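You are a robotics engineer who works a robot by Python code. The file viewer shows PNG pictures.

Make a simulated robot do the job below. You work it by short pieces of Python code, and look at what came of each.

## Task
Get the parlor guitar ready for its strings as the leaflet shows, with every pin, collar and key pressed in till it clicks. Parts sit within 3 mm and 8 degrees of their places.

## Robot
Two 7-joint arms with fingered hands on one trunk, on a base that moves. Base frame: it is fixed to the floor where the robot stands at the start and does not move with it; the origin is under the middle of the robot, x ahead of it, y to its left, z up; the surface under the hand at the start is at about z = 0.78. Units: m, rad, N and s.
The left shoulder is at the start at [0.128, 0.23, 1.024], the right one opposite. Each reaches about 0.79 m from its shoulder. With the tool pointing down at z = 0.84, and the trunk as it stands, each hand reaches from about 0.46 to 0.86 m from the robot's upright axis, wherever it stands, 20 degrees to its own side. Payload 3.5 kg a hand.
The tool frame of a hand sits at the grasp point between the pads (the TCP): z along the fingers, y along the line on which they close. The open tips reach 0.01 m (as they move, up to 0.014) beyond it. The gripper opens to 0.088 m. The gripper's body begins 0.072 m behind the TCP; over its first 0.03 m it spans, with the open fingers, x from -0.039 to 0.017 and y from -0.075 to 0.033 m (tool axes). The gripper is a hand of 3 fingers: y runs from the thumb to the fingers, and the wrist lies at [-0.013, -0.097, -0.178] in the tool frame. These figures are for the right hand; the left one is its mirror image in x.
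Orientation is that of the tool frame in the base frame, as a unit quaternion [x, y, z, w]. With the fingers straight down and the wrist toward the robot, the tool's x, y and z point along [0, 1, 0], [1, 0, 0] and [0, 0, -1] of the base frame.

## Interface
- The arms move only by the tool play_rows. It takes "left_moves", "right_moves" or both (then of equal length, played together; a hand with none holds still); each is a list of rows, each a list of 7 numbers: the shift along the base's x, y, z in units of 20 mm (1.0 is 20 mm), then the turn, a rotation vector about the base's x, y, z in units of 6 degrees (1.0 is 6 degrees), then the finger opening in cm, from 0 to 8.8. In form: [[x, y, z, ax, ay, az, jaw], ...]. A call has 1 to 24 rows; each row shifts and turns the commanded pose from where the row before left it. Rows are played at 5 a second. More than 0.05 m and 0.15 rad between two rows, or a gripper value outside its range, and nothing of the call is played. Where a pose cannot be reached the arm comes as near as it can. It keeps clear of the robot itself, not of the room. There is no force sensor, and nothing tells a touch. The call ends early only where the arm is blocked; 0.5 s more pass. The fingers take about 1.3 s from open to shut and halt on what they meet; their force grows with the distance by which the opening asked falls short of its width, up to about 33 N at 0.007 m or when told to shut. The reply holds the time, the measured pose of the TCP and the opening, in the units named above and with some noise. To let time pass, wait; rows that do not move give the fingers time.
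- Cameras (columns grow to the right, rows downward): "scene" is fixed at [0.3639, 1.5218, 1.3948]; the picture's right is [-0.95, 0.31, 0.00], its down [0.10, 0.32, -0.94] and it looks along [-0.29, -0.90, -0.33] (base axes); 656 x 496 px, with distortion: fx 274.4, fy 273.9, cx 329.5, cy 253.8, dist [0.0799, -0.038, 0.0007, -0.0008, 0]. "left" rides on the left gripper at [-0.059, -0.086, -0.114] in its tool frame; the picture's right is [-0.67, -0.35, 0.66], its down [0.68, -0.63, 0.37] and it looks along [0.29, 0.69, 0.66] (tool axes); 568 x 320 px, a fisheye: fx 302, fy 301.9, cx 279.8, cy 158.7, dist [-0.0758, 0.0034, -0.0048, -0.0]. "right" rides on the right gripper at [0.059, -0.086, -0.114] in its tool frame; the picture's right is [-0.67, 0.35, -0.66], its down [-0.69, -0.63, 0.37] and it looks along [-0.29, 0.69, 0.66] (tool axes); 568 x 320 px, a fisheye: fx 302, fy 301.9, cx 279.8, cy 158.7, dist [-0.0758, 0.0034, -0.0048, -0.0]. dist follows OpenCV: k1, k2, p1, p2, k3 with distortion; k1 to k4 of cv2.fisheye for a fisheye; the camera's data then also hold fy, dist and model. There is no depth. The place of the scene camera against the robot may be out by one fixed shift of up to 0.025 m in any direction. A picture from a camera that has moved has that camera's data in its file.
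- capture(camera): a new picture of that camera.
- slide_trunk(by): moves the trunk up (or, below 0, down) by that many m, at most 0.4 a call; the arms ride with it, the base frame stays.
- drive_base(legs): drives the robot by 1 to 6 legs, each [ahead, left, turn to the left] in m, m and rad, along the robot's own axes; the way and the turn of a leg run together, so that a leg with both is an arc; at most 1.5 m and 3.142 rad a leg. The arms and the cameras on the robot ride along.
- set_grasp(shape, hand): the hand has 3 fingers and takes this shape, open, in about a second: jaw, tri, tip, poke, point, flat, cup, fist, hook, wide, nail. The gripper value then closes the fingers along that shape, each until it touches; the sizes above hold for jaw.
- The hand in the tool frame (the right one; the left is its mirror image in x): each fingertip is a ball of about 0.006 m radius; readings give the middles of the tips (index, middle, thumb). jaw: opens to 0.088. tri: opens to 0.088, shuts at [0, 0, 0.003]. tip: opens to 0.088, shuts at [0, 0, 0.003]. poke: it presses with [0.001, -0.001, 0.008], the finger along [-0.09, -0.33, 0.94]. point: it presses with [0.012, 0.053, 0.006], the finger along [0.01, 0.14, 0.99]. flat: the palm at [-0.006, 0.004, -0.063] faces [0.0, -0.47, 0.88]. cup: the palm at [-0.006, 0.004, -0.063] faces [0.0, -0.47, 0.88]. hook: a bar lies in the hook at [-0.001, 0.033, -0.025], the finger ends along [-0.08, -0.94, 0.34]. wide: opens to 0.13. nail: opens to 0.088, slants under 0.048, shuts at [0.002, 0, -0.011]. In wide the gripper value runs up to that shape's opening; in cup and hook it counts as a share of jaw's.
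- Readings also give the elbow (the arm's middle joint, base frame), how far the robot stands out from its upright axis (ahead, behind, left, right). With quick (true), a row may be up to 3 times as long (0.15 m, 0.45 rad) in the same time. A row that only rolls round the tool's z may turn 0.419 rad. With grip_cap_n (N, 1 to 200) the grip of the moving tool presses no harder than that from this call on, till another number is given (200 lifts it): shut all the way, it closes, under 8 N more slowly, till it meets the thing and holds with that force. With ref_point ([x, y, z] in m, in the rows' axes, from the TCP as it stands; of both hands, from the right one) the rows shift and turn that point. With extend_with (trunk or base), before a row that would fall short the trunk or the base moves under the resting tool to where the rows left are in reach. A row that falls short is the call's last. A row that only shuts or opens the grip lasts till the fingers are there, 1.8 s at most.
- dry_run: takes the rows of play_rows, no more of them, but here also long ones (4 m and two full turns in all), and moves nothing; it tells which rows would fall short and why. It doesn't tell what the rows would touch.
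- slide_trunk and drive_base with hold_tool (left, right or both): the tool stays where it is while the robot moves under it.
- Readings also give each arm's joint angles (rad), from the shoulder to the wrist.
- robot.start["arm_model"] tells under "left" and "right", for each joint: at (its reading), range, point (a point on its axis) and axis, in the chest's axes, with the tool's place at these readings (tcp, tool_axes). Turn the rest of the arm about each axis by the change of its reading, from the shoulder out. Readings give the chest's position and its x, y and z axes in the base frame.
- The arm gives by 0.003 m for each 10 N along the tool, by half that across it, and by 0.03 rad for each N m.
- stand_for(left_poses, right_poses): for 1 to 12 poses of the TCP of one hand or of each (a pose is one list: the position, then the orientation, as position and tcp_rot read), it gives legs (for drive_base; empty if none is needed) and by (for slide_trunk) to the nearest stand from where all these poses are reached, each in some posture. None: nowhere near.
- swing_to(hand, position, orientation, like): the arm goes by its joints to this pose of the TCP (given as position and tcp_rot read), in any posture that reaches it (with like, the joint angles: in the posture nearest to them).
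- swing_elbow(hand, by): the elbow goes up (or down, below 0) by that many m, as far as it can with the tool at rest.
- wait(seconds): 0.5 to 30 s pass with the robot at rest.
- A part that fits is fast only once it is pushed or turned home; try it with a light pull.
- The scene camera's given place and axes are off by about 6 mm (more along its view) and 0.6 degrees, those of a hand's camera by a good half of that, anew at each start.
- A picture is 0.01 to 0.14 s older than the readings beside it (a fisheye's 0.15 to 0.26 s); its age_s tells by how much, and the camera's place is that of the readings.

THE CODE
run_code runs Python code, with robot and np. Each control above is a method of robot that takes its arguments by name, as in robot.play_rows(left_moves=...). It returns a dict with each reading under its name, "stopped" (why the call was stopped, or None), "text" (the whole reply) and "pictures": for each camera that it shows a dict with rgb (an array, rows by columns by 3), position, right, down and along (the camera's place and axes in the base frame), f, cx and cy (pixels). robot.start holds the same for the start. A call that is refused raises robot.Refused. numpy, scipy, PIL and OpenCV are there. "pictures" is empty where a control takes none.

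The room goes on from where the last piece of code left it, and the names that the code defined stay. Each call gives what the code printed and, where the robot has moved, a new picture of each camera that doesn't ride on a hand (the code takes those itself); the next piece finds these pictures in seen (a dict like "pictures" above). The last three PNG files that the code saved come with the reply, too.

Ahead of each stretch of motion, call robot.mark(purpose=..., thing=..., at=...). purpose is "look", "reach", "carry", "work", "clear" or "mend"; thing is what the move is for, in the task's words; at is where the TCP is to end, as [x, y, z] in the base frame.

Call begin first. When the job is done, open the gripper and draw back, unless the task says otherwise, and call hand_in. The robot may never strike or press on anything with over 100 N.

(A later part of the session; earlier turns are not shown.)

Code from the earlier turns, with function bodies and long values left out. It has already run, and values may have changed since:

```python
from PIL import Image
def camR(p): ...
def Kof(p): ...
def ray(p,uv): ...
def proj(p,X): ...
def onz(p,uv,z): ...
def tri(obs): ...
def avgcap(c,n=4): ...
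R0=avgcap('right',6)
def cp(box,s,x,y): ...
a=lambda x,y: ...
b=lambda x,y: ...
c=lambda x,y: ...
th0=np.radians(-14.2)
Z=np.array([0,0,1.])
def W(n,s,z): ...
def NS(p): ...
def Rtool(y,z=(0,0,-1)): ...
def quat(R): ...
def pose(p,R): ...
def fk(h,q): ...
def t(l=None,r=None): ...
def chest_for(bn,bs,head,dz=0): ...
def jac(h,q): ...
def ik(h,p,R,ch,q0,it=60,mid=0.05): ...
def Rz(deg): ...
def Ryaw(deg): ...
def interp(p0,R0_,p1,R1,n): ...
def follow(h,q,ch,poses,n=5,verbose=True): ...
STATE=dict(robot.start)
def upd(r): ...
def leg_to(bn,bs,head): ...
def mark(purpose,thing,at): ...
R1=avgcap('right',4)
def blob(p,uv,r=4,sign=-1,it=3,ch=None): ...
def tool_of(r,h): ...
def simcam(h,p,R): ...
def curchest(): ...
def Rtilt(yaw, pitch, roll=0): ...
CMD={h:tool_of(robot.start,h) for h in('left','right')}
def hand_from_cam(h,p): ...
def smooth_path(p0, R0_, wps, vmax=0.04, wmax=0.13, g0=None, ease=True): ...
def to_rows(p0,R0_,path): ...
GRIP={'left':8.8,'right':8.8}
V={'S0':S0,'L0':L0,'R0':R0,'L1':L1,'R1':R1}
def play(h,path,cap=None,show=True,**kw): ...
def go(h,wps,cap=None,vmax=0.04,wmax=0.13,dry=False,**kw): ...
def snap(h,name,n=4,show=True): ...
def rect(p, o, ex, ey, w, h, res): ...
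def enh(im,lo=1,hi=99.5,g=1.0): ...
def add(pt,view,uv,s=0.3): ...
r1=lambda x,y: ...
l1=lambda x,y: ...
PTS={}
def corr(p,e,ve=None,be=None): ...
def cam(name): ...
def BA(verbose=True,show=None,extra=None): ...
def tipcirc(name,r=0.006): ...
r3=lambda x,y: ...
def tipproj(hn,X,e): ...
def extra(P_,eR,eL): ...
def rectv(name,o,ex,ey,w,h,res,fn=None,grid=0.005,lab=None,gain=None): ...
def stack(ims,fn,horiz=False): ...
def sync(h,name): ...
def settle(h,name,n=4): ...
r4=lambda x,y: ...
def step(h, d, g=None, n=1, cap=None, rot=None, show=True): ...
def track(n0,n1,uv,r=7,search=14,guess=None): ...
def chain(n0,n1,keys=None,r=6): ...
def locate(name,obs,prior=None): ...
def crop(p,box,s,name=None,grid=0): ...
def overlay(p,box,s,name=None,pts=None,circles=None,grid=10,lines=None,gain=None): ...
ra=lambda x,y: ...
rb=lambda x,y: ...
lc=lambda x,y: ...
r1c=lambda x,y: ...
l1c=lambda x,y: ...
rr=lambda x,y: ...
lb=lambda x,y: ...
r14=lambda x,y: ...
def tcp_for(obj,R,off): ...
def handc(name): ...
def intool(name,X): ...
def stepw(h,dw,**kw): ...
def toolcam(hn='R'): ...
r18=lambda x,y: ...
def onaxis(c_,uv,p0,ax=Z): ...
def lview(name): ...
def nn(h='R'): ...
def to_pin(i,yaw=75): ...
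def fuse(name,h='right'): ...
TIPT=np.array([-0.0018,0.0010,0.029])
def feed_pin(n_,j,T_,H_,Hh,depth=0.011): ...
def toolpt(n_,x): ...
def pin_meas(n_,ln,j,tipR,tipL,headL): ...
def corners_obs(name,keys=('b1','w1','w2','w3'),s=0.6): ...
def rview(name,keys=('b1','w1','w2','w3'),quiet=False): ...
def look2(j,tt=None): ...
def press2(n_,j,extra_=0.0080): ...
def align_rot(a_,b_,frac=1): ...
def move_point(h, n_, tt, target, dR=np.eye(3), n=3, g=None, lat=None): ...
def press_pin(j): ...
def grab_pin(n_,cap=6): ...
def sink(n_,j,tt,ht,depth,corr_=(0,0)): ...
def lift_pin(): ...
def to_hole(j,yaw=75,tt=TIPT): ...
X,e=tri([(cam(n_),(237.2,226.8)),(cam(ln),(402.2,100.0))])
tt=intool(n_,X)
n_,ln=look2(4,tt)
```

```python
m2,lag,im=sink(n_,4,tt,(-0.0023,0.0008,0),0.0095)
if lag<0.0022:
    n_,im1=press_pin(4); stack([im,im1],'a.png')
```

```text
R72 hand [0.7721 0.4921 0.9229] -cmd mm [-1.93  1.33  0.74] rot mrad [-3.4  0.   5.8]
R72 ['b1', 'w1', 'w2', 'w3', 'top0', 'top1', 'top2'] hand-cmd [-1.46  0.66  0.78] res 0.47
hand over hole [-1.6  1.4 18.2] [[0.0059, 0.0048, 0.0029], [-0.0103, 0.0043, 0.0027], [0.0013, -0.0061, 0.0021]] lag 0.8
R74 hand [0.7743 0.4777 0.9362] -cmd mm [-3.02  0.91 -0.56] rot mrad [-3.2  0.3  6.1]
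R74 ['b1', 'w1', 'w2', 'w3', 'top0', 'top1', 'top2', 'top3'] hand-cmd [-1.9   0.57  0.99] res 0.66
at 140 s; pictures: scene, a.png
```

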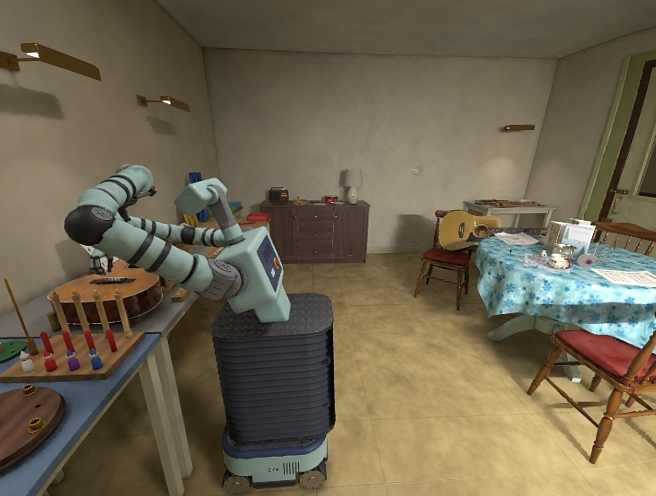

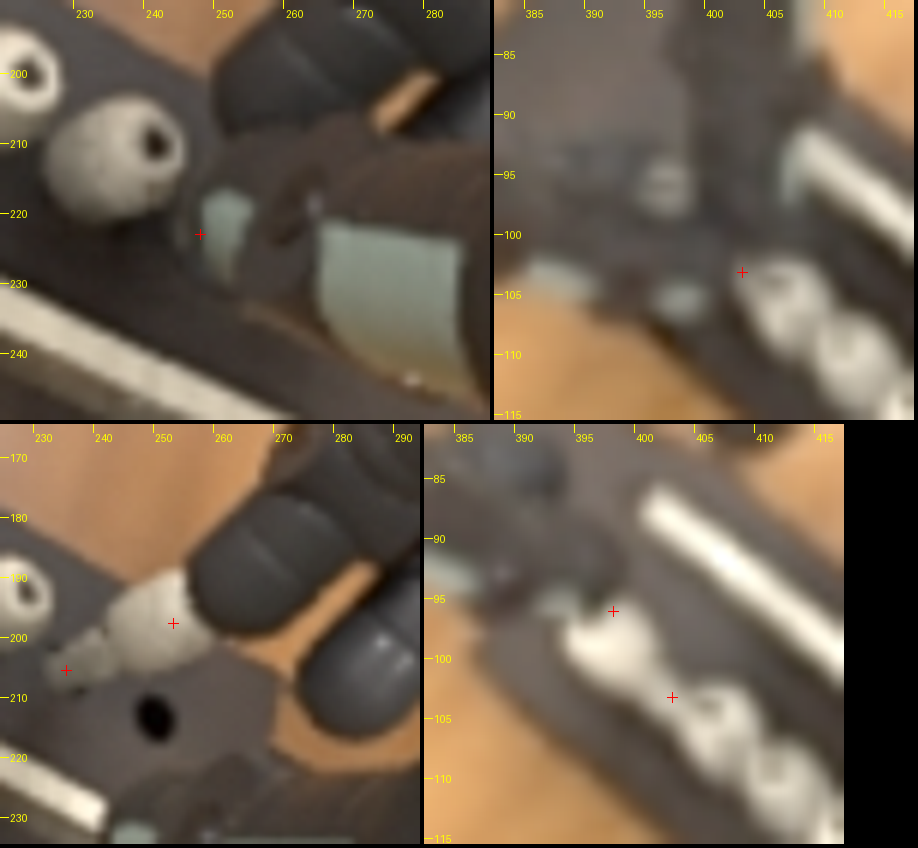

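```python
m_,im=press2(n_,4)
assert NS(handc(m_)[0]-PTS['h4'])[2]<0.019
SEATED=[0,1,2,3,4]; PTS['top4']=PTS['h4']+Z*0.0099
n_,X,ln=to_pin(5,yaw=95); im0=Image.open('a.png').copy(); X_=[X]; grab_pin(n_)
lift_pin(); stack([im0,Image.open('a.png').copy()],'a.png')
```

```text
index off [  0.6  -0.8 -30.1]
R76 hand [0.7758 0.4752 0.9228] -cmd mm [-2.19 -0.75  8.9 ] rot mrad [ 6.9 -0.7  4.1]
R76 ['b1', 'w1', 'w2', 'w3', 'top0', 'top1', 'top2', 'top3'] hand-cmd [-2.47  0.96  8.59] res 0.56
hand over hole [  1.4 -13.1  17.8] [[0.0053, 0.0113, 0.0018], [-0.0101, 0.0135, 0.003], [0.0002, -0.0136, 0.0035]]
t 145.0 rows 11 pos [0.5455 0.4441 0.8298] open 0.0206 q [1.19, 1.084, -0.654, 2.271, 2.117, -1.494, 0.11] elb [0.47 0.09 0.93]
R77 hand [0.545  0.4443 0.8293] -cmd mm [-2.28 -1.44  0.17] rot mrad [ 0.4  5.2 -1.6]
dot [255.1 218.9] pred [257.9 217.4] in tool [-1.4625  0.0981 11.858 ]
pin in tool [-1.7  0.4 12.3] move [ -0.2   0.4 -12.3]
t 148.0 rows 1 pos [0.5458 0.4443 0.8162] open 0.0013 q [1.161, 1.073, -0.665, 2.272, 2.079, -1.484, 0.094] elb [0.47 0.09 0.92]
R79 hand [0.5438 0.4452 0.8494] -cmd mm [-3.2  -0.93  0.57] rot mrad [-0.7  4.6 -0.8]
[[0.0051, 0.0057, 0.0034], [-0.009, 0.0079, 0.003], [0.0011, -0.007, 0.0033]] 0.0012
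at 150 s; pictures: scene, a.png
```

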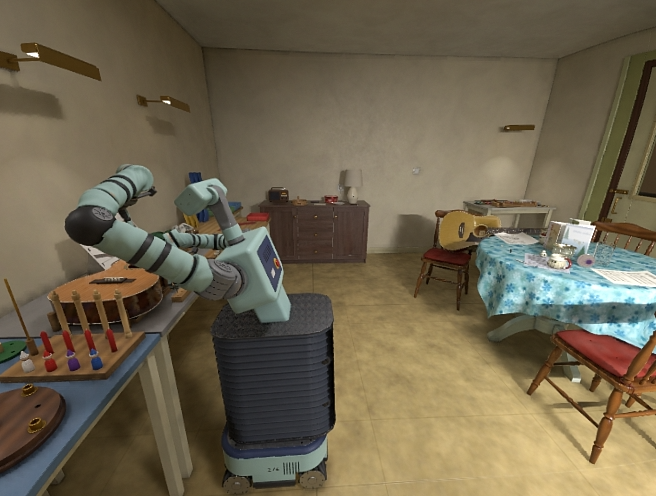

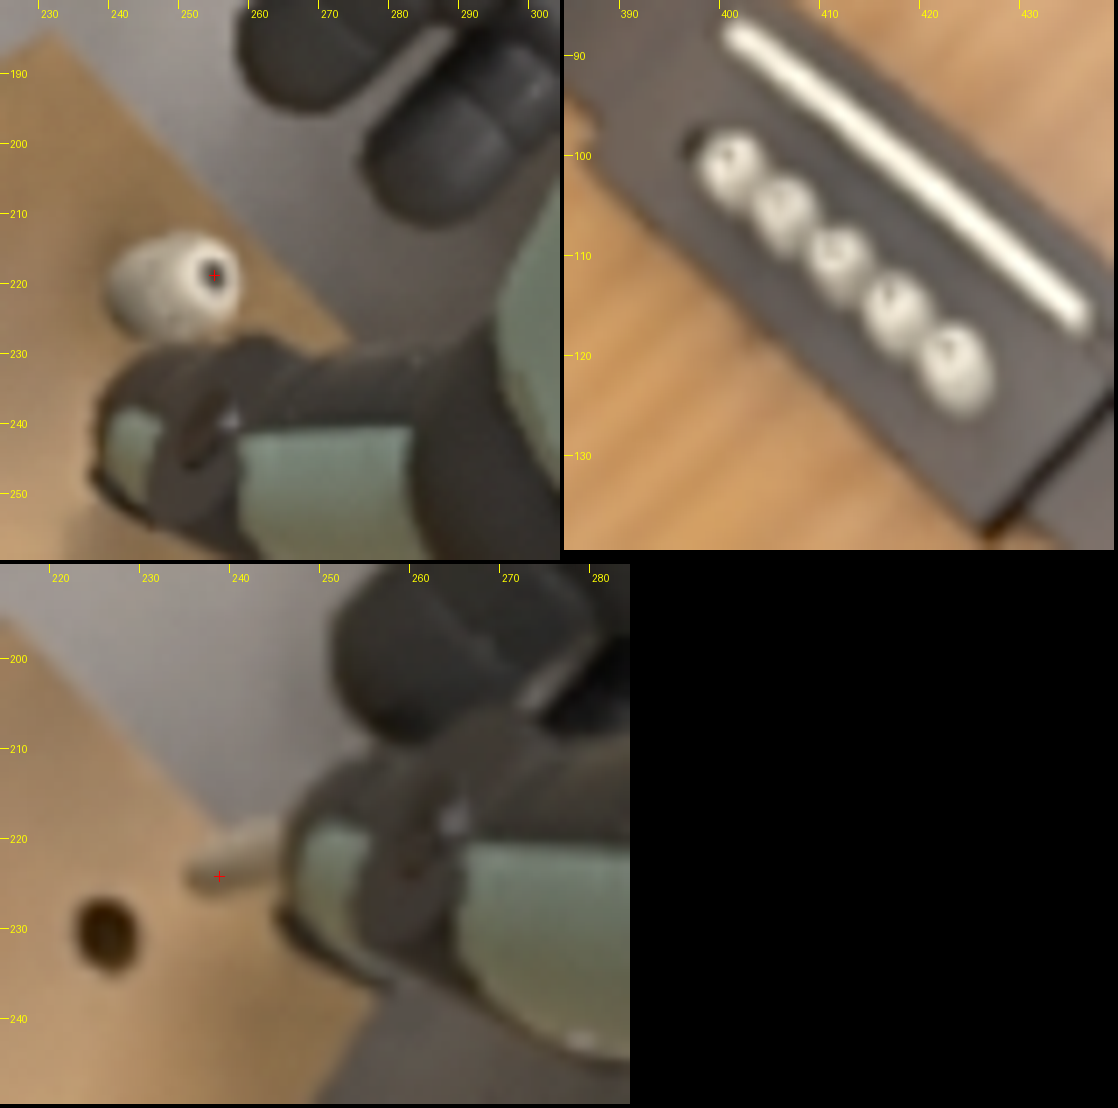

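```python
tt=onz(toolcam(),(237.6,223.6),0.0285)[0]; print(tt)
n_,ln=to_hole(5,tt=tt)
```

```text
[-0.0007  0.0005  0.0285]
t 152.4 rows 11 pos [0.7855 0.4901 0.9409] open 0.0 q [1.744, 0.716, -0.777, 1.206, 2.171, -1.7, 0.047] elb [0.57 0.22 1.01]
R80 hand [0.7838 0.4893 0.9403] -cmd mm [-3.05 -0.84  1.03] rot mrad [-2.2  2.1 -1.5]
R80 ['b1', 'w1', 'w2', 'w3', 'top0', 'top1', 'top2', 'top3', 'top4'] hand-cmd [-1.87  0.17  1.27] res 1.42
hand over hole [-0.7  0.3 35.8] [[0.0051, 0.0053, 0.0028], [-0.0101, 0.007, 0.0027], [0.0003, -0.0046, 0.0018]] pred tip-hole [-0.02  0.5   7.27]
at 153 s; pictures: scene, a.png
```

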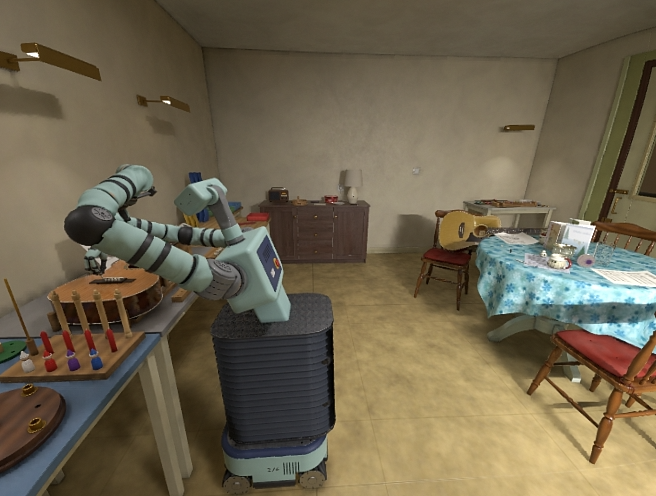

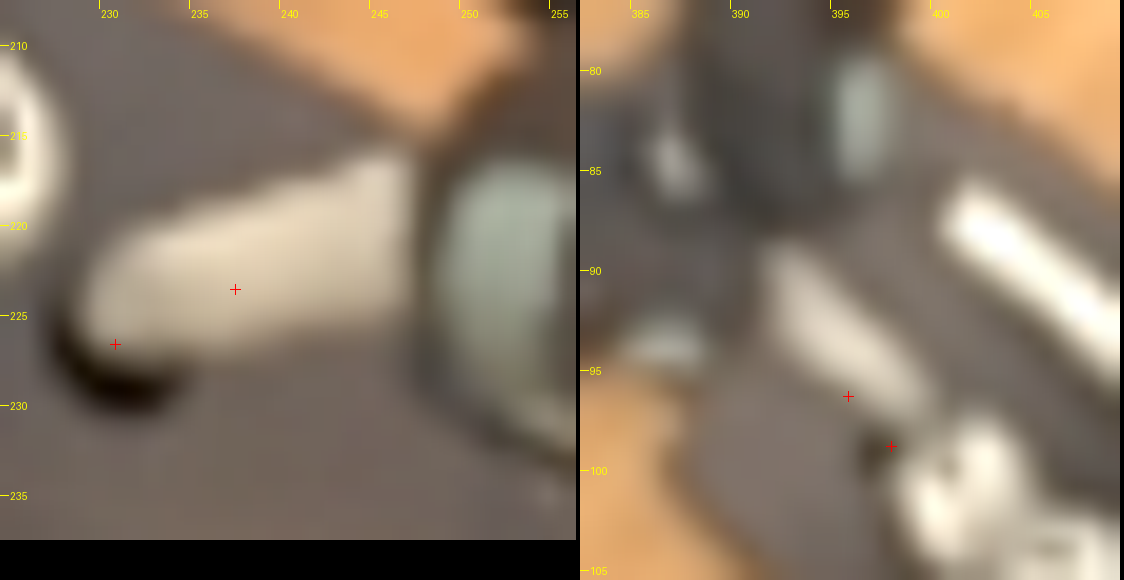

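```python
X,e=tri([(cam(n_),(231.8,224.3)),(cam(ln),(399.2,96.7))]); tt=intool(n_,X); print(tt*1000,e,NS(X-PTS['h5'])*1000)
X2,e2=tri([(cam(n_),(245.5,220.8)),(cam(ln),(393.3,90.6))]); t2=intool(n_,X2); print(t2*1000,e2,(tt-t2)/np.linalg.norm(tt-t2))
print(blob(V[n_],proj(cam(n_),PTS['top4'])[0],3.2),proj(cam(n_),PTS['top4']))
```

```text
[ 2.7231 -3.019  28.2584] [array([-0.7,  0. ]), array([-0.3, -0.1])] [-4.2006 -1.9675  7.5218]
[ 0.416  -1.7026 15.7093] [array([ 1.8, -0.1]), array([0.6, 0.4])] [ 0.1799 -0.1026  0.9783]
(np.float64(223.44349591379938), np.float64(215.1189943261673)) [[223.5768 215.0494]]
at 153 s; pictures: none, as the robot has not moved
```

```python
tt=np.array([0.0028,-0.003,0.0284]); ht=np.array([-0.0022,0.0012,-0.002])
dR=align_rot(handc(n_)[1]@(tt-ht),-Z,0.8)
move_point('right',n_,tt,PTS['h5']+Z*0.002,dR,n=4)
n_,ln=look2(5,tt)
```

```text
R82 hand [0.7845 0.4892 0.9349] -cmd mm [-2.13 -0.8   0.74] rot mrad [-0.5  3.   7.3]
R82 ['b1', 'w1', 'w2', 'w3', 'top0', 'top1', 'top2', 'top3'] hand-cmd [-1.24 -0.41  1.05] res 0.58
hand over hole [-0.3 -0.4 30.5] [[0.0051, 0.0053, 0.0028], [-0.0101, 0.007, 0.0027], [0.0003, -0.0046, 0.0018]] pred tip-hole [ 0.61 -0.53  1.78]
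at 154 s; pictures: scene, a.png
```

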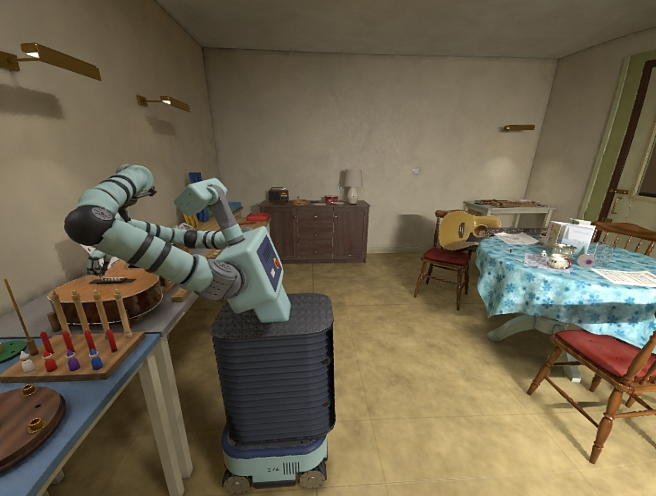

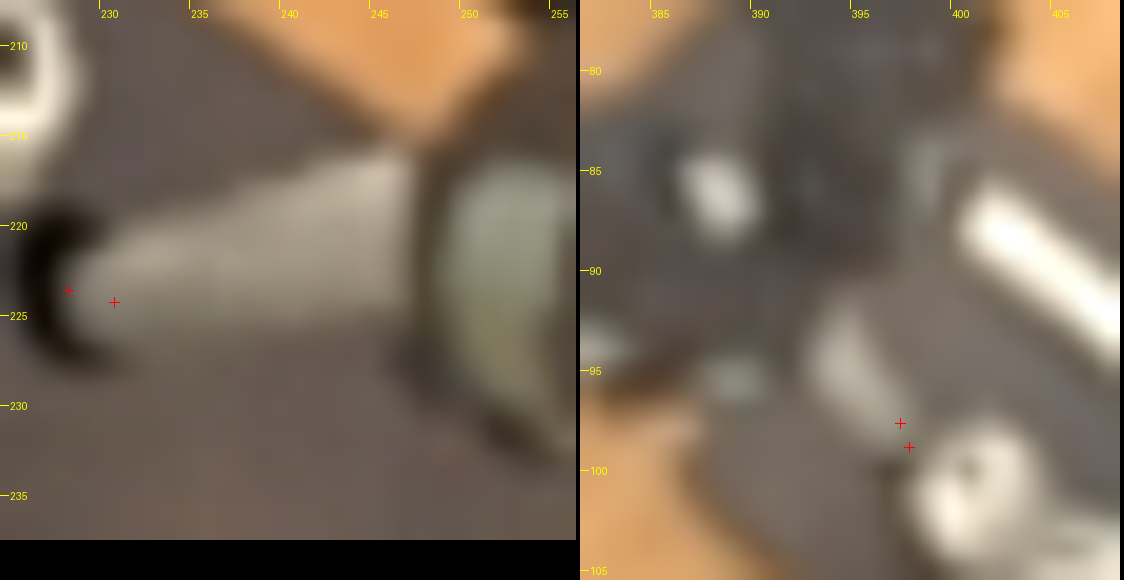

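```python
m2,lag,im=sink(n_,5,tt,tt,0.010,corr_=(-0.0004,0.0003))
if lag<0.0025:
    n_,im1=press_pin(5); stack([im,im1],'a.png')
```

```text
R84 hand [0.7833 0.4906 0.9251] -cmd mm [-2.97  0.34  2.73] rot mrad [-0.4  1.9  6.5]
R84 ['b1', 'w1', 'w2', 'w3', 'top0', 'top1', 'top2', 'top3'] hand-cmd [-2.06  0.26  2.66] res 0.48
hand over hole [-1.5  0.5 20.3] [[0.0051, 0.0039, 0.0018], [-0.0101, 0.007, 0.0027], [0.0002, -0.0048, 0.0023]] lag 2.7
at 156 s; pictures: scene, a.png
```

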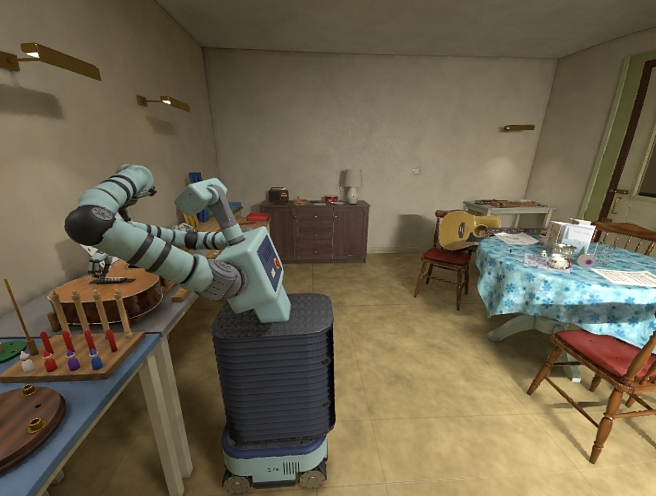

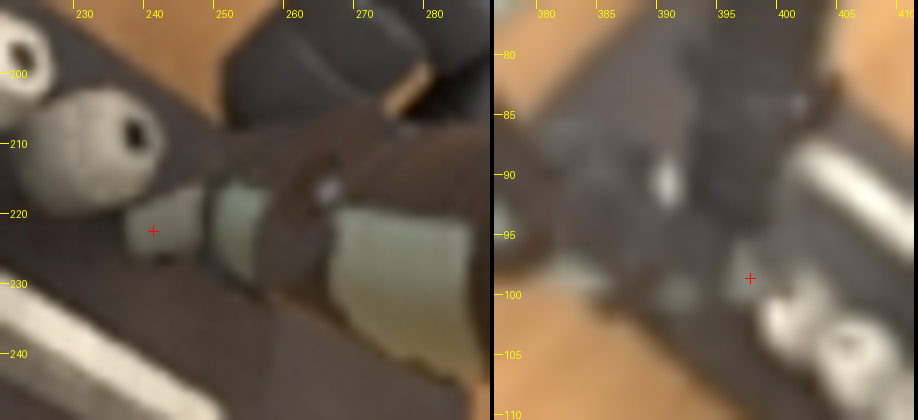

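```python
step('right',(0,0,0.0012),n=1,show=False)
n_,im1=press_pin(5); im1.save('a.png')
```

```text
R86 hand [0.7887 0.4764 0.9376] -cmd mm [-0.29 -0.23  0.86] rot mrad [ 0.3  4.  -0.1]
R86 ['b1', 'w1', 'w2', 'w3', 'top0', 'top1', 'top2', 'top3', 'top4'] hand-cmd [-0.78  0.74  0.98] res 1.43
at 160 s; pictures: scene, a.png
```

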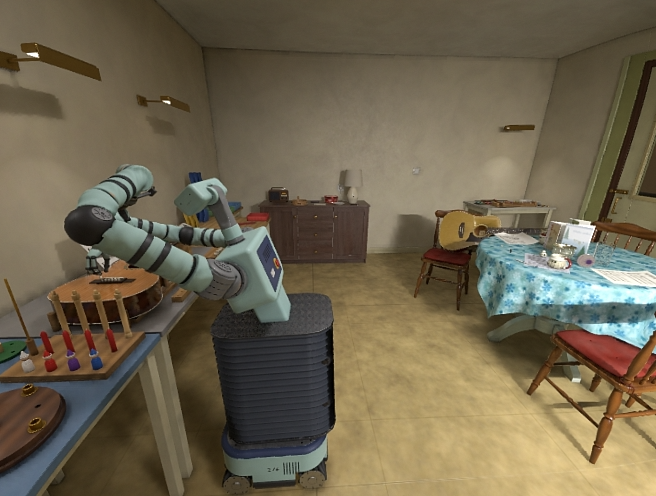

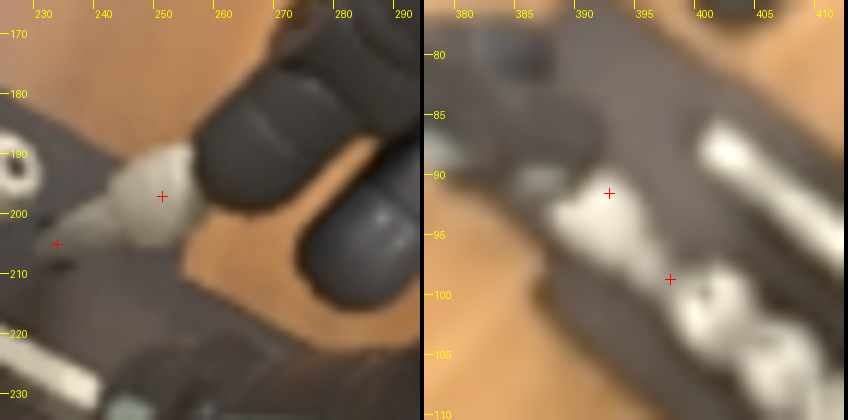

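```python
m_,im=press2(n_,5)
mark('clear','pin',PTS['h5']+Z*0.06)
p0,R0_=CMD['right']
go('right',[(p0+Z*0.028,R0_,1.4),(W(.775,.465,.965),Ryaw(70),2.2)])
n_=nn(); settle('right',n_,6); SEATED=[0,1,2,3,4]; rview(n_); ln=nn('L'); snap('left',ln,10,show=False); lview(ln)
tops=[PTS[f'h{j}']*[1,1,0]+Z*(0.9047+0.0099) for j in range(6)]
stack([overlay(V[n_],(150,140,290,250),6,gain=(1.2,.8),pts=proj(cam(n_),tops)),overlay(V[ln],(385,80,445,135),12,gain=(1.2,.8),pts=proj(cam(ln),tops))],'a.png')
for j in range(6):
    u=blob(V[n_],proj(cam(n_),tops[j])[0],2.6); h_,e=onaxis(cam(n_),u,PTS[f'h{j}']*[1,1,0]+Z*0.9047); print(j,round(h_*1000,2),np.round(NS(e)*1000,2))
```

```text
index off [ -0.6  -0.9 -30.2]
R88 hand [0.786  0.4752 0.9221] -cmd mm [-2.31 -0.51  8.18] rot mrad [12.7  0.3 -0.1]
R88 ['b1', 'w1', 'w2', 'top0', 'top1', 'top2', 'top3'] hand-cmd [-2.86  0.11  8.61] res 1.13
hand over hole [ -0.2 -14.1  17.8] [[0.0049, 0.011, 0.0032], [-0.009, 0.0132, 0.0028], [-0.0005, -0.0138, 0.0024]]
t 162.8 rows 3 pos [0.7743 0.4634 0.9652] open 0.0219 q [1.747, 0.824, -0.77, 1.323, 2.19, -1.705, 0.169] elb [0.55 0.2  1.02]
R89 hand [0.773  0.4646 0.9655] -cmd mm [-1.96 -0.44  0.49] rot mrad [-0.4 -1.4  2.6]
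R89 ['b1', 'w1', 'w2', 'top0', 'top1', 'top2'] hand-cmd [-1.82 -1.04  1.06] res 0.79
0 9.53 [-0.02  0.01  0.  ]
1 9.8 [ 0.02 -0.01  0.  ]
2 10.13 [-0.  0.  0.]
3 9.86 [-0.17  0.14  0.  ]
4 9.89 [-0.11  0.11 -0.  ]
5 10.08 [-0.17  0.19  0.  ]
at 163 s; pictures: scene, a.png
```

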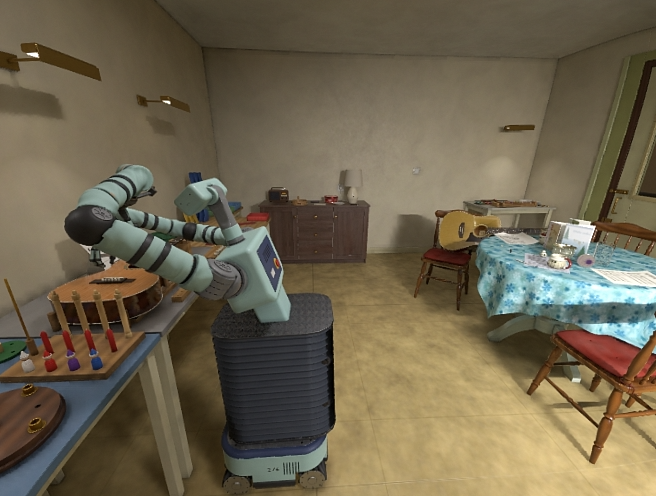

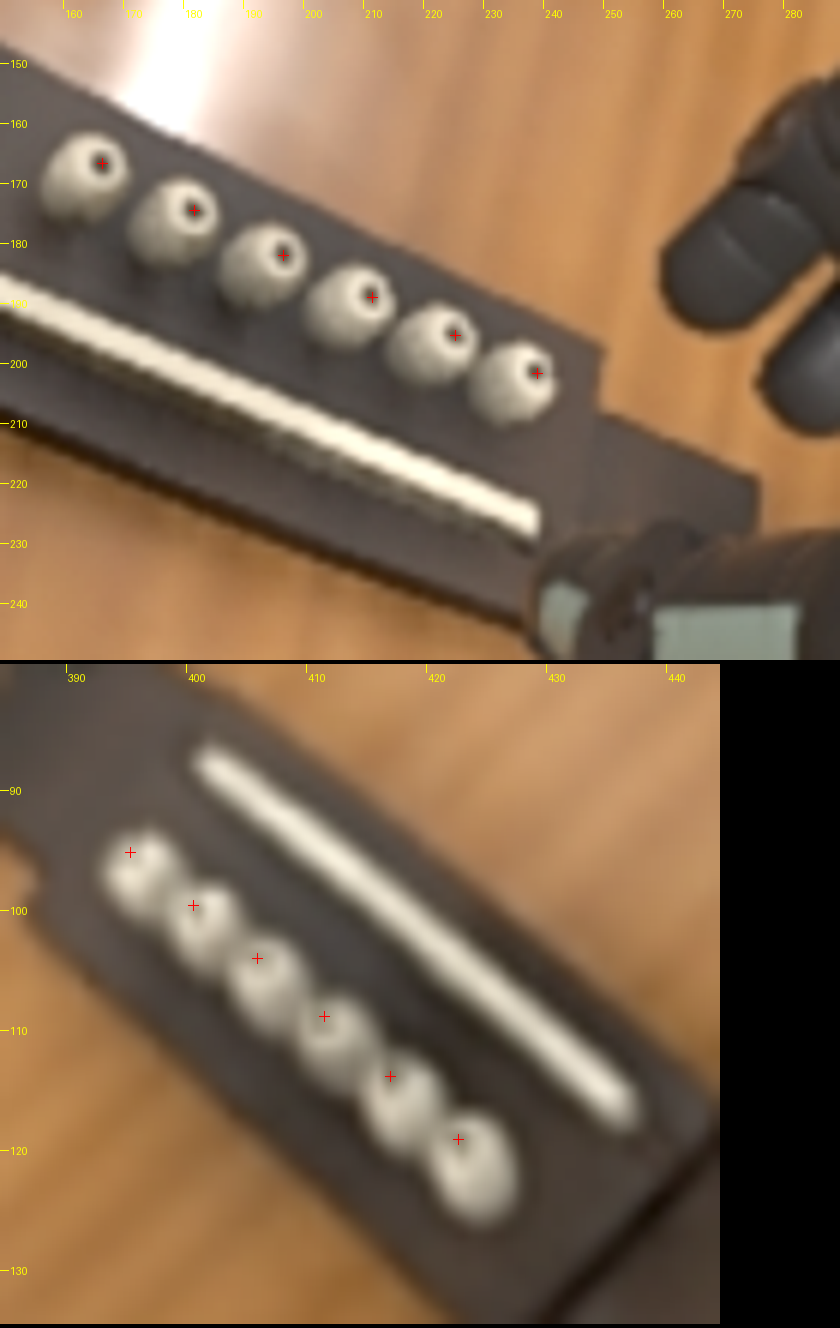

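```python
stack([overlay(R0,(200,105,295,215),8,gain=(2,.7)),overlay(R1,(320,255,385,320),8,gain=(2,.7))],'a.png',True)
overlay(R0,(80,130,215,290),7,'b.png',gain=(1.2,.9))
```

```text
at 163 s; pictures: a.png, b.png
```

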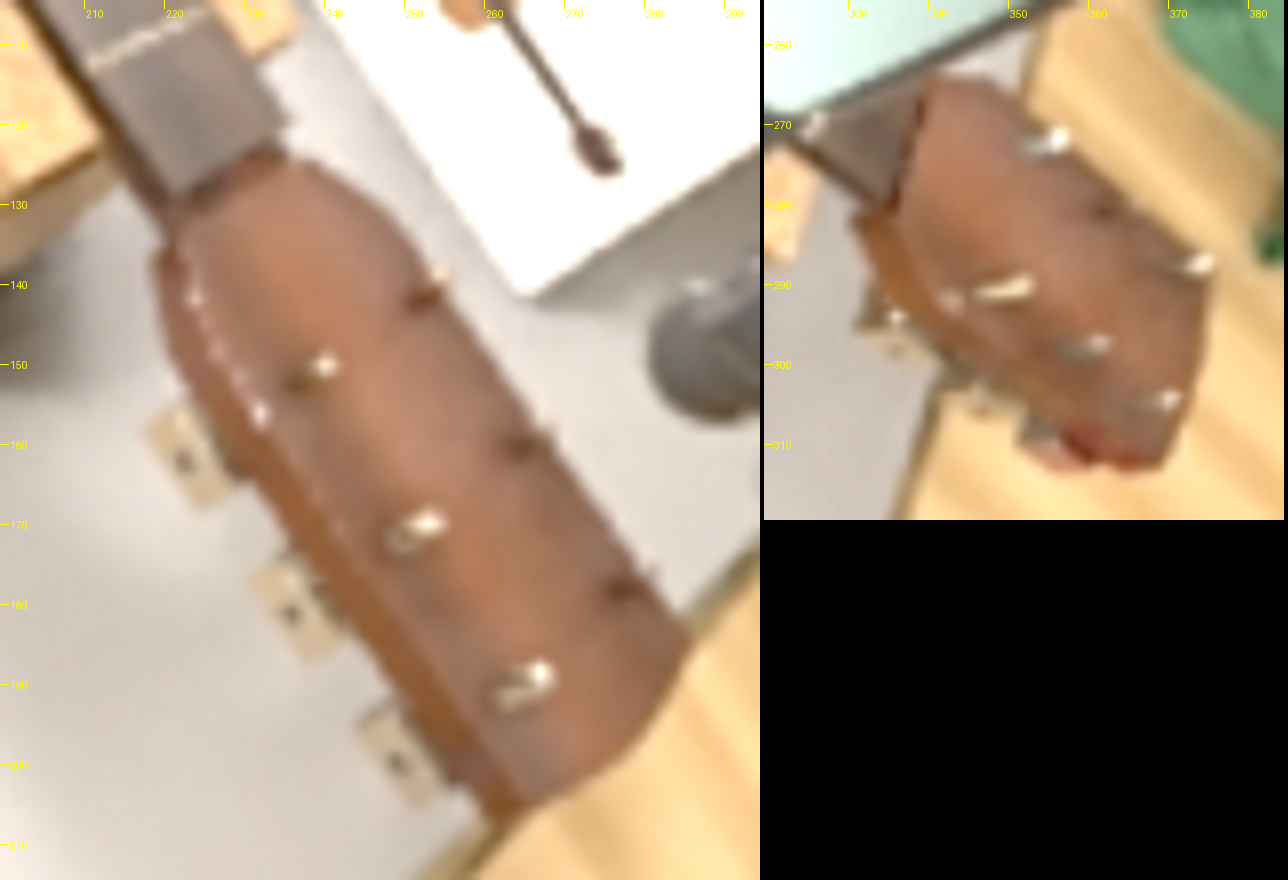

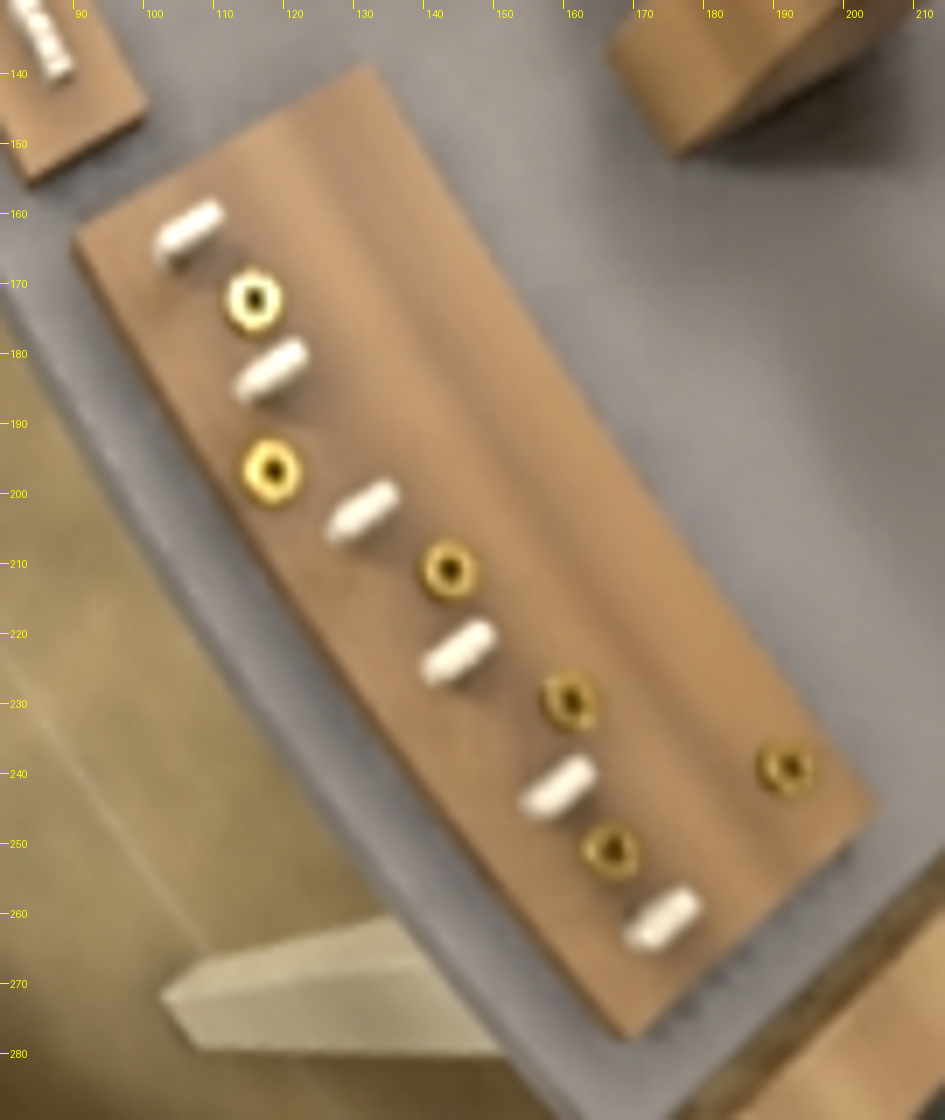

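```python
a8=lambda x,y:cp((200,105),8,x,y); b8=lambda x,y:cp((320,255),8,x-764,y); t7=lambda x,y:cp((80,130),7,x,y)
for k,o in {'pN0':((326,365),(1022,286)),'pN1':((430,524),(1100,343)),'pN2':((540,673),(1170,399)),'pF0':((440,274),(1058,138)),'pF2':((652,571),(1202,263)),
 'fbN':((178,196),(888,203)),'fbF':((284,143),(921,93)),'tN0':((184,459),(896,348)),'hsN':((520,805),(1158,465)),'hsF':((690,640),(1215,290))}.items():
    X,e=tri([(cam('R0'),a8(*o[0])),(cam('R1'),b8(*o[1]))]); print(k,NS(X),e)
    if k[0]=='p': add(k,'R0',a8(*o[0]),.5); add(k,'R1',b8(*o[1]),.5)
keys0=NS(onz(cam('R0'),[t7(*u) for u in [(191,227),(273,366),(366,508),(460,648),(560,784),(665,917)]],0.8155)); print(keys0)
cols0=NS(onz(cam('R0'),[blob(R0,t7(*u),2.6) for u in [(255,300),(273,471),(451,569),(572,701),(613,852),(790,768)]],0.803)); print(cols0)
print([NS(PTS[k]) for k in('key0','key1','key2','col0','col1','col2','col3')])
print('tray',NS(onz(cam('R0'),[t7(78,233),t7(366,62),t7(878,800),t7(632,1035)],0.796)))
print('neck rest',NS(onz(cam('R0'),[a(507,330),a(547,390)],0.78)),NS(onz(cam('R0'),[a(640,198),a(690,272),a(740,150),a(790,215)],0.89)))
```

```text
pN0 [ 0.7313 -0.1835  0.9165] [array([-0.1,  0. ]), array([ 0.1, -0. ])]
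pN1 [ 0.7319 -0.2243  0.9155] [array([ 0.4, -0.2]), array([-0.3,  0.2])]
pN2 [ 0.7314 -0.2641  0.9164] [array([ 0., -0.]), array([-0.,  0.])]
pF0 [ 0.7772 -0.1817  0.9163] [array([ 0.1, -0.1]), array([-0.1,  0.1])]
pF2 [ 0.7785 -0.2651  0.9157] [array([-0.2,  0.1]), array([ 0.1, -0.1])]
fbN [ 0.7333 -0.1349  0.9059] [array([-0.1,  0.1]), array([ 0.1, -0.1])]
fbF [ 0.7692 -0.1365  0.9049] [array([-0.6,  0.3]), array([ 0.4, -0.3])]
tN0 [ 0.7149 -0.1826  0.8797] [array([ 0.1, -0. ]), array([-0.1,  0. ])]
hsN [ 0.7186 -0.2859  0.902 ] [array([ 0.6, -0.3]), array([-0.4,  0.3])]
hsF [ 0.7796 -0.284   0.9105] [array([-0.7,  0.4]), array([ 0.5, -0.4])]
[[ 0.5541 -0.0671  0.8155]
 [ 0.5538 -0.1068  0.8155]
 [ 0.5542 -0.1475  0.8155]
 [ 0.5536 -0.1872  0.8155]
 [ 0.5536 -0.227   0.8155]
 [ 0.5538 -0.2675  0.8155]]
[[ 0.5638 -0.0885  0.803 ]
 [ 0.5432 -0.1267  0.803 ]
 [ 0.5686 -0.1709  0.803 ]
 [ 0.5747 -0.2148  0.803 ]
 [ 0.5588 -0.2492  0.803 ]
 [ 0.614  -0.2629  0.803 ]]
[array([ 0.553 , -0.0676,  0.8151]), array([ 0.5531, -0.1071,  0.8145]), array([ 0.5531, -0.1475,  0.8143]), array([ 0.5633, -0.0882,  0.8027]), array([ 0.5433, -0.1261,  0.8016]), array([ 0.5684, -0.1709,  0.8032]), array([ 0.5746, -0.2139,  0.8035])]
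tray [[ 0.5324 -0.0486  0.796 ]
 [ 0.631  -0.0474  0.796 ]
 [ 0.6318 -0.286   0.796 ]
 [ 0.5324 -0.2874  0.796 ]]
neck rest [[ 0.7094 -0.075   0.78  ]
 [ 0.7099 -0.1123  0.78  ]] [[ 0.7372 -0.0725  0.89  ]
 [ 0.7375 -0.1139  0.89  ]
 [ 0.8094 -0.0715  0.89  ]
 [ 0.8126 -0.1126  0.89  ]]
at 163 s; pictures: none, as the robot has not moved
```

```python
qR=STATE['right_joint angles']; qL=STATE['left_joint angles']
def evalseq(h,q,ch,poses,n=4):
    o=follow(h,q,ch,poses,n,verbose=False); return max(x[2] for x in o),min(x[3] for x in o),o
res=[]
for bn in (0.06,0.10,0.14):
  for bs in (0.0,0.1,0.2,0.28):
    for hd in (0,-15):
        ch=chest_for(bn,bs,th0+np.radians(hd))
        q0=ik('right',W(.6,-.1,1.0),Ryaw(0),ch,robot.start['right_joint angles'],it=80)[0]
        seq=[('nut',W(.548,.012,.805),Ryaw(0)),('up',W(.6,-.04,.95),Ryaw(30)),('seat',W(.7555,-.138,.915),Ryaw(90)),('up',W(.65,-.11,.95),Ryaw(30)),('c0',W(.563,-.088,.805),Ryaw(0)),('up',W(.62,-.15,.95),Ryaw(0)),('pF',W(.7785,-.183,.915),Ryaw(0)),('pF2',W(.7785,-.264,.915),Ryaw(0)),('up',W(.62,-.25,.95),Ryaw(0)),('c4',W(.559,-.249,.805),Ryaw(0)),('c1',W(.543,-.127,.805),Ryaw(0))]
        e,m,o=evalseq('right',q0,ch,seq); print(bn,bs,hd,round(e,4),round(m,2),[(x[0],round(x[3],2)) for x in o if x[3]<0.15 or x[2]>1e-3])
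```

```text
0.06 0.0 0 0.0 0.11 [('c4', np.float64(0.14)), ('c1', np.float64(0.11))]
0.06 0.0 -15 0.7918 0.0 [('seat', np.float64(0.42)), ('up', np.float64(0.0))]
0.06 0.1 0 1.1623 0.0 [('up', np.float64(0.0)), ('c0', np.float64(0.0)), ('up', np.float64(0.0)), ('pF', np.float64(0.0)), ('pF2', np.float64(0.0)), ('up', np.float64(0.0)), ('c4', np.float64(0.0)), ('c1', np.float64(0.0))]
0.06 0.1 -15 0.0522 0.31 [('seat', np.float64(0.4)), ('up', np.float64(0.31))]
0.06 0.2 0 0.0241 0.11 [('nut', np.float64(0.11)), ('seat', np.float64(0.3))]
0.06 0.2 -15 0.8375 0.0 [('seat', np.float64(0.38)), ('up', np.float64(0.38)), ('pF2', np.float64(0.0)), ('up', np.float64(0.0)), ('c1', np.float64(0.0))]
0.06 0.28 0 1.0549 0.0 [('nut', np.float64(0.12)), ('seat', np.float64(0.0)), ('up', np.float64(0.0)), ('c0', np.float64(0.0)), ('up', np.float64(0.0)), ('pF', np.float64(0.0)), ('pF2', np.float64(0.0)), ('up', np.float64(0.0)), ('c4', np.float64(0.0)), ('c1', np.float64(0.0))]
0.06 0.28 -15 1.1086 0.0 [('seat', np.float64(0.3)), ('up', np.float64(0.17)), ('pF', np.float64(0.06)), ('pF2', np.float64(0.06)), ('up', np.float64(0.0)), ('c4', np.float64(0.0)), ('c1', np.float64(0.0))]
0.1 0.0 0 0.0139 0.0 [('c0', np.float64(0.13)), ('up', np.float64(0.14)), ('c4', np.float64(0.0)), ('c1', np.float64(0.0))]
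0.1 0.0 -15 0.0155 0.22 [('seat', np.float64(0.34))]
0.1 0.1 0 0.0224 0.0 [('nut', np.float64(0.07)), ('up', np.float64(0.08)), ('c0', np.float64(0.02)), ('up', np.float64(0.06)), ('c4', np.float64(0.12)), ('c1', np.float64(0.0))]
0.1 0.1 -15 0.0194 0.17 [('seat', np.float64(0.33))]
0.1 0.2 0 0.0156 0.0 [('nut', np.float64(0.0)), ('up', np.float64(0.01)), ('c0', np.float64(0.07)), ('up', np.float64(0.14)), ('c1', np.float64(0.08))]
0.1 0.2 -15 1.2862 0.0 [('seat', np.float64(0.14)), ('up', np.float64(0.0)), ('c0', np.float64(0.0)), ('up', np.float64(0.0)), ('pF', np.float64(0.0)), ('pF2', np.float64(0.0)), ('up', np.float64(0.0)), ('c4', np.float64(0.0)), ('c1', np.float64(0.0))]
0.1 0.28 0 0.0509 0.0 [('nut', np.float64(0.0)), ('up', np.float64(0.05)), ('seat', np.float64(0.08)), ('pF', np.float64(0.11)), ('pF2', np.float64(0.0)), ('up', np.float64(0.15))]
0.1 0.28 -15 1.2509 0.0 [('seat', np.float64(0.0)), ('up', np.float64(0.0)), ('c0', np.float64(0.0)), ('up', np.float64(0.0)), ('pF', np.float64(0.0)), ('pF2', np.float64(0.0)), ('up', np.float64(0.0)), ('c4', np.float64(0.0)), ('c1', np.float64(0.0))]
0.14 0.0 0 0.076 0.0 [('nut', np.float64(0.15)), ('c0', np.float64(0.0)), ('up', np.float64(0.01)), ('c4', np.float64(0.0)), ('c1', np.float64(0.0))]
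0.14 0.0 -15 0.0 0.07 [('c4', np.float64(0.08)), ('c1', np.float64(0.07))]
0.14 0.1 0 0.0778 0.0 [('nut', np.float64(0.0)), ('up', np.float64(0.0)), ('c0', np.float64(0.0)), ('up', np.float64(0.0)), ('c4', np.float64(0.0)), ('c1', np.float64(0.0))]
0.14 0.1 -15 0.0 0.02 [('c0', np.float64(0.12)), ('c1', np.float64(0.02))]
0.14 0.2 0 0.0701 0.0 [('nut', np.float64(0.0)), ('up', np.float64(0.0)), ('c0', np.float64(0.0)), ('up', np.float64(0.04)), ('c1', np.float64(0.0))]
0.14 0.2 -15 0.9598 0.0 [('nut', np.float64(0.06)), ('up', np.float64(0.1)), ('seat', np.float64(0.16)), ('up', np.float64(0.0)), ('c0', np.float64(0.0)), ('up', np.float64(0.0)), ('pF', np.float64(0.0)), ('c1', np.float64(0.09))]
0.14 0.28 0 0.0854 0.0 [('nut', np.float64(0.0)), ('up', np.float64(0.0)), ('seat', np.float64(0.04)), ('c0', np.float64(0.11)), ('pF2', np.float64(0.15)), ('c1', np.float64(0.14))]
0.14 0.28 -15 0.0303 0.05 [('nut', np.float64(0.05)), ('up', np.float64(0.11)), ('seat', np.float64(0.26))]
at 163 s; pictures: none, as the robot has not moved
```

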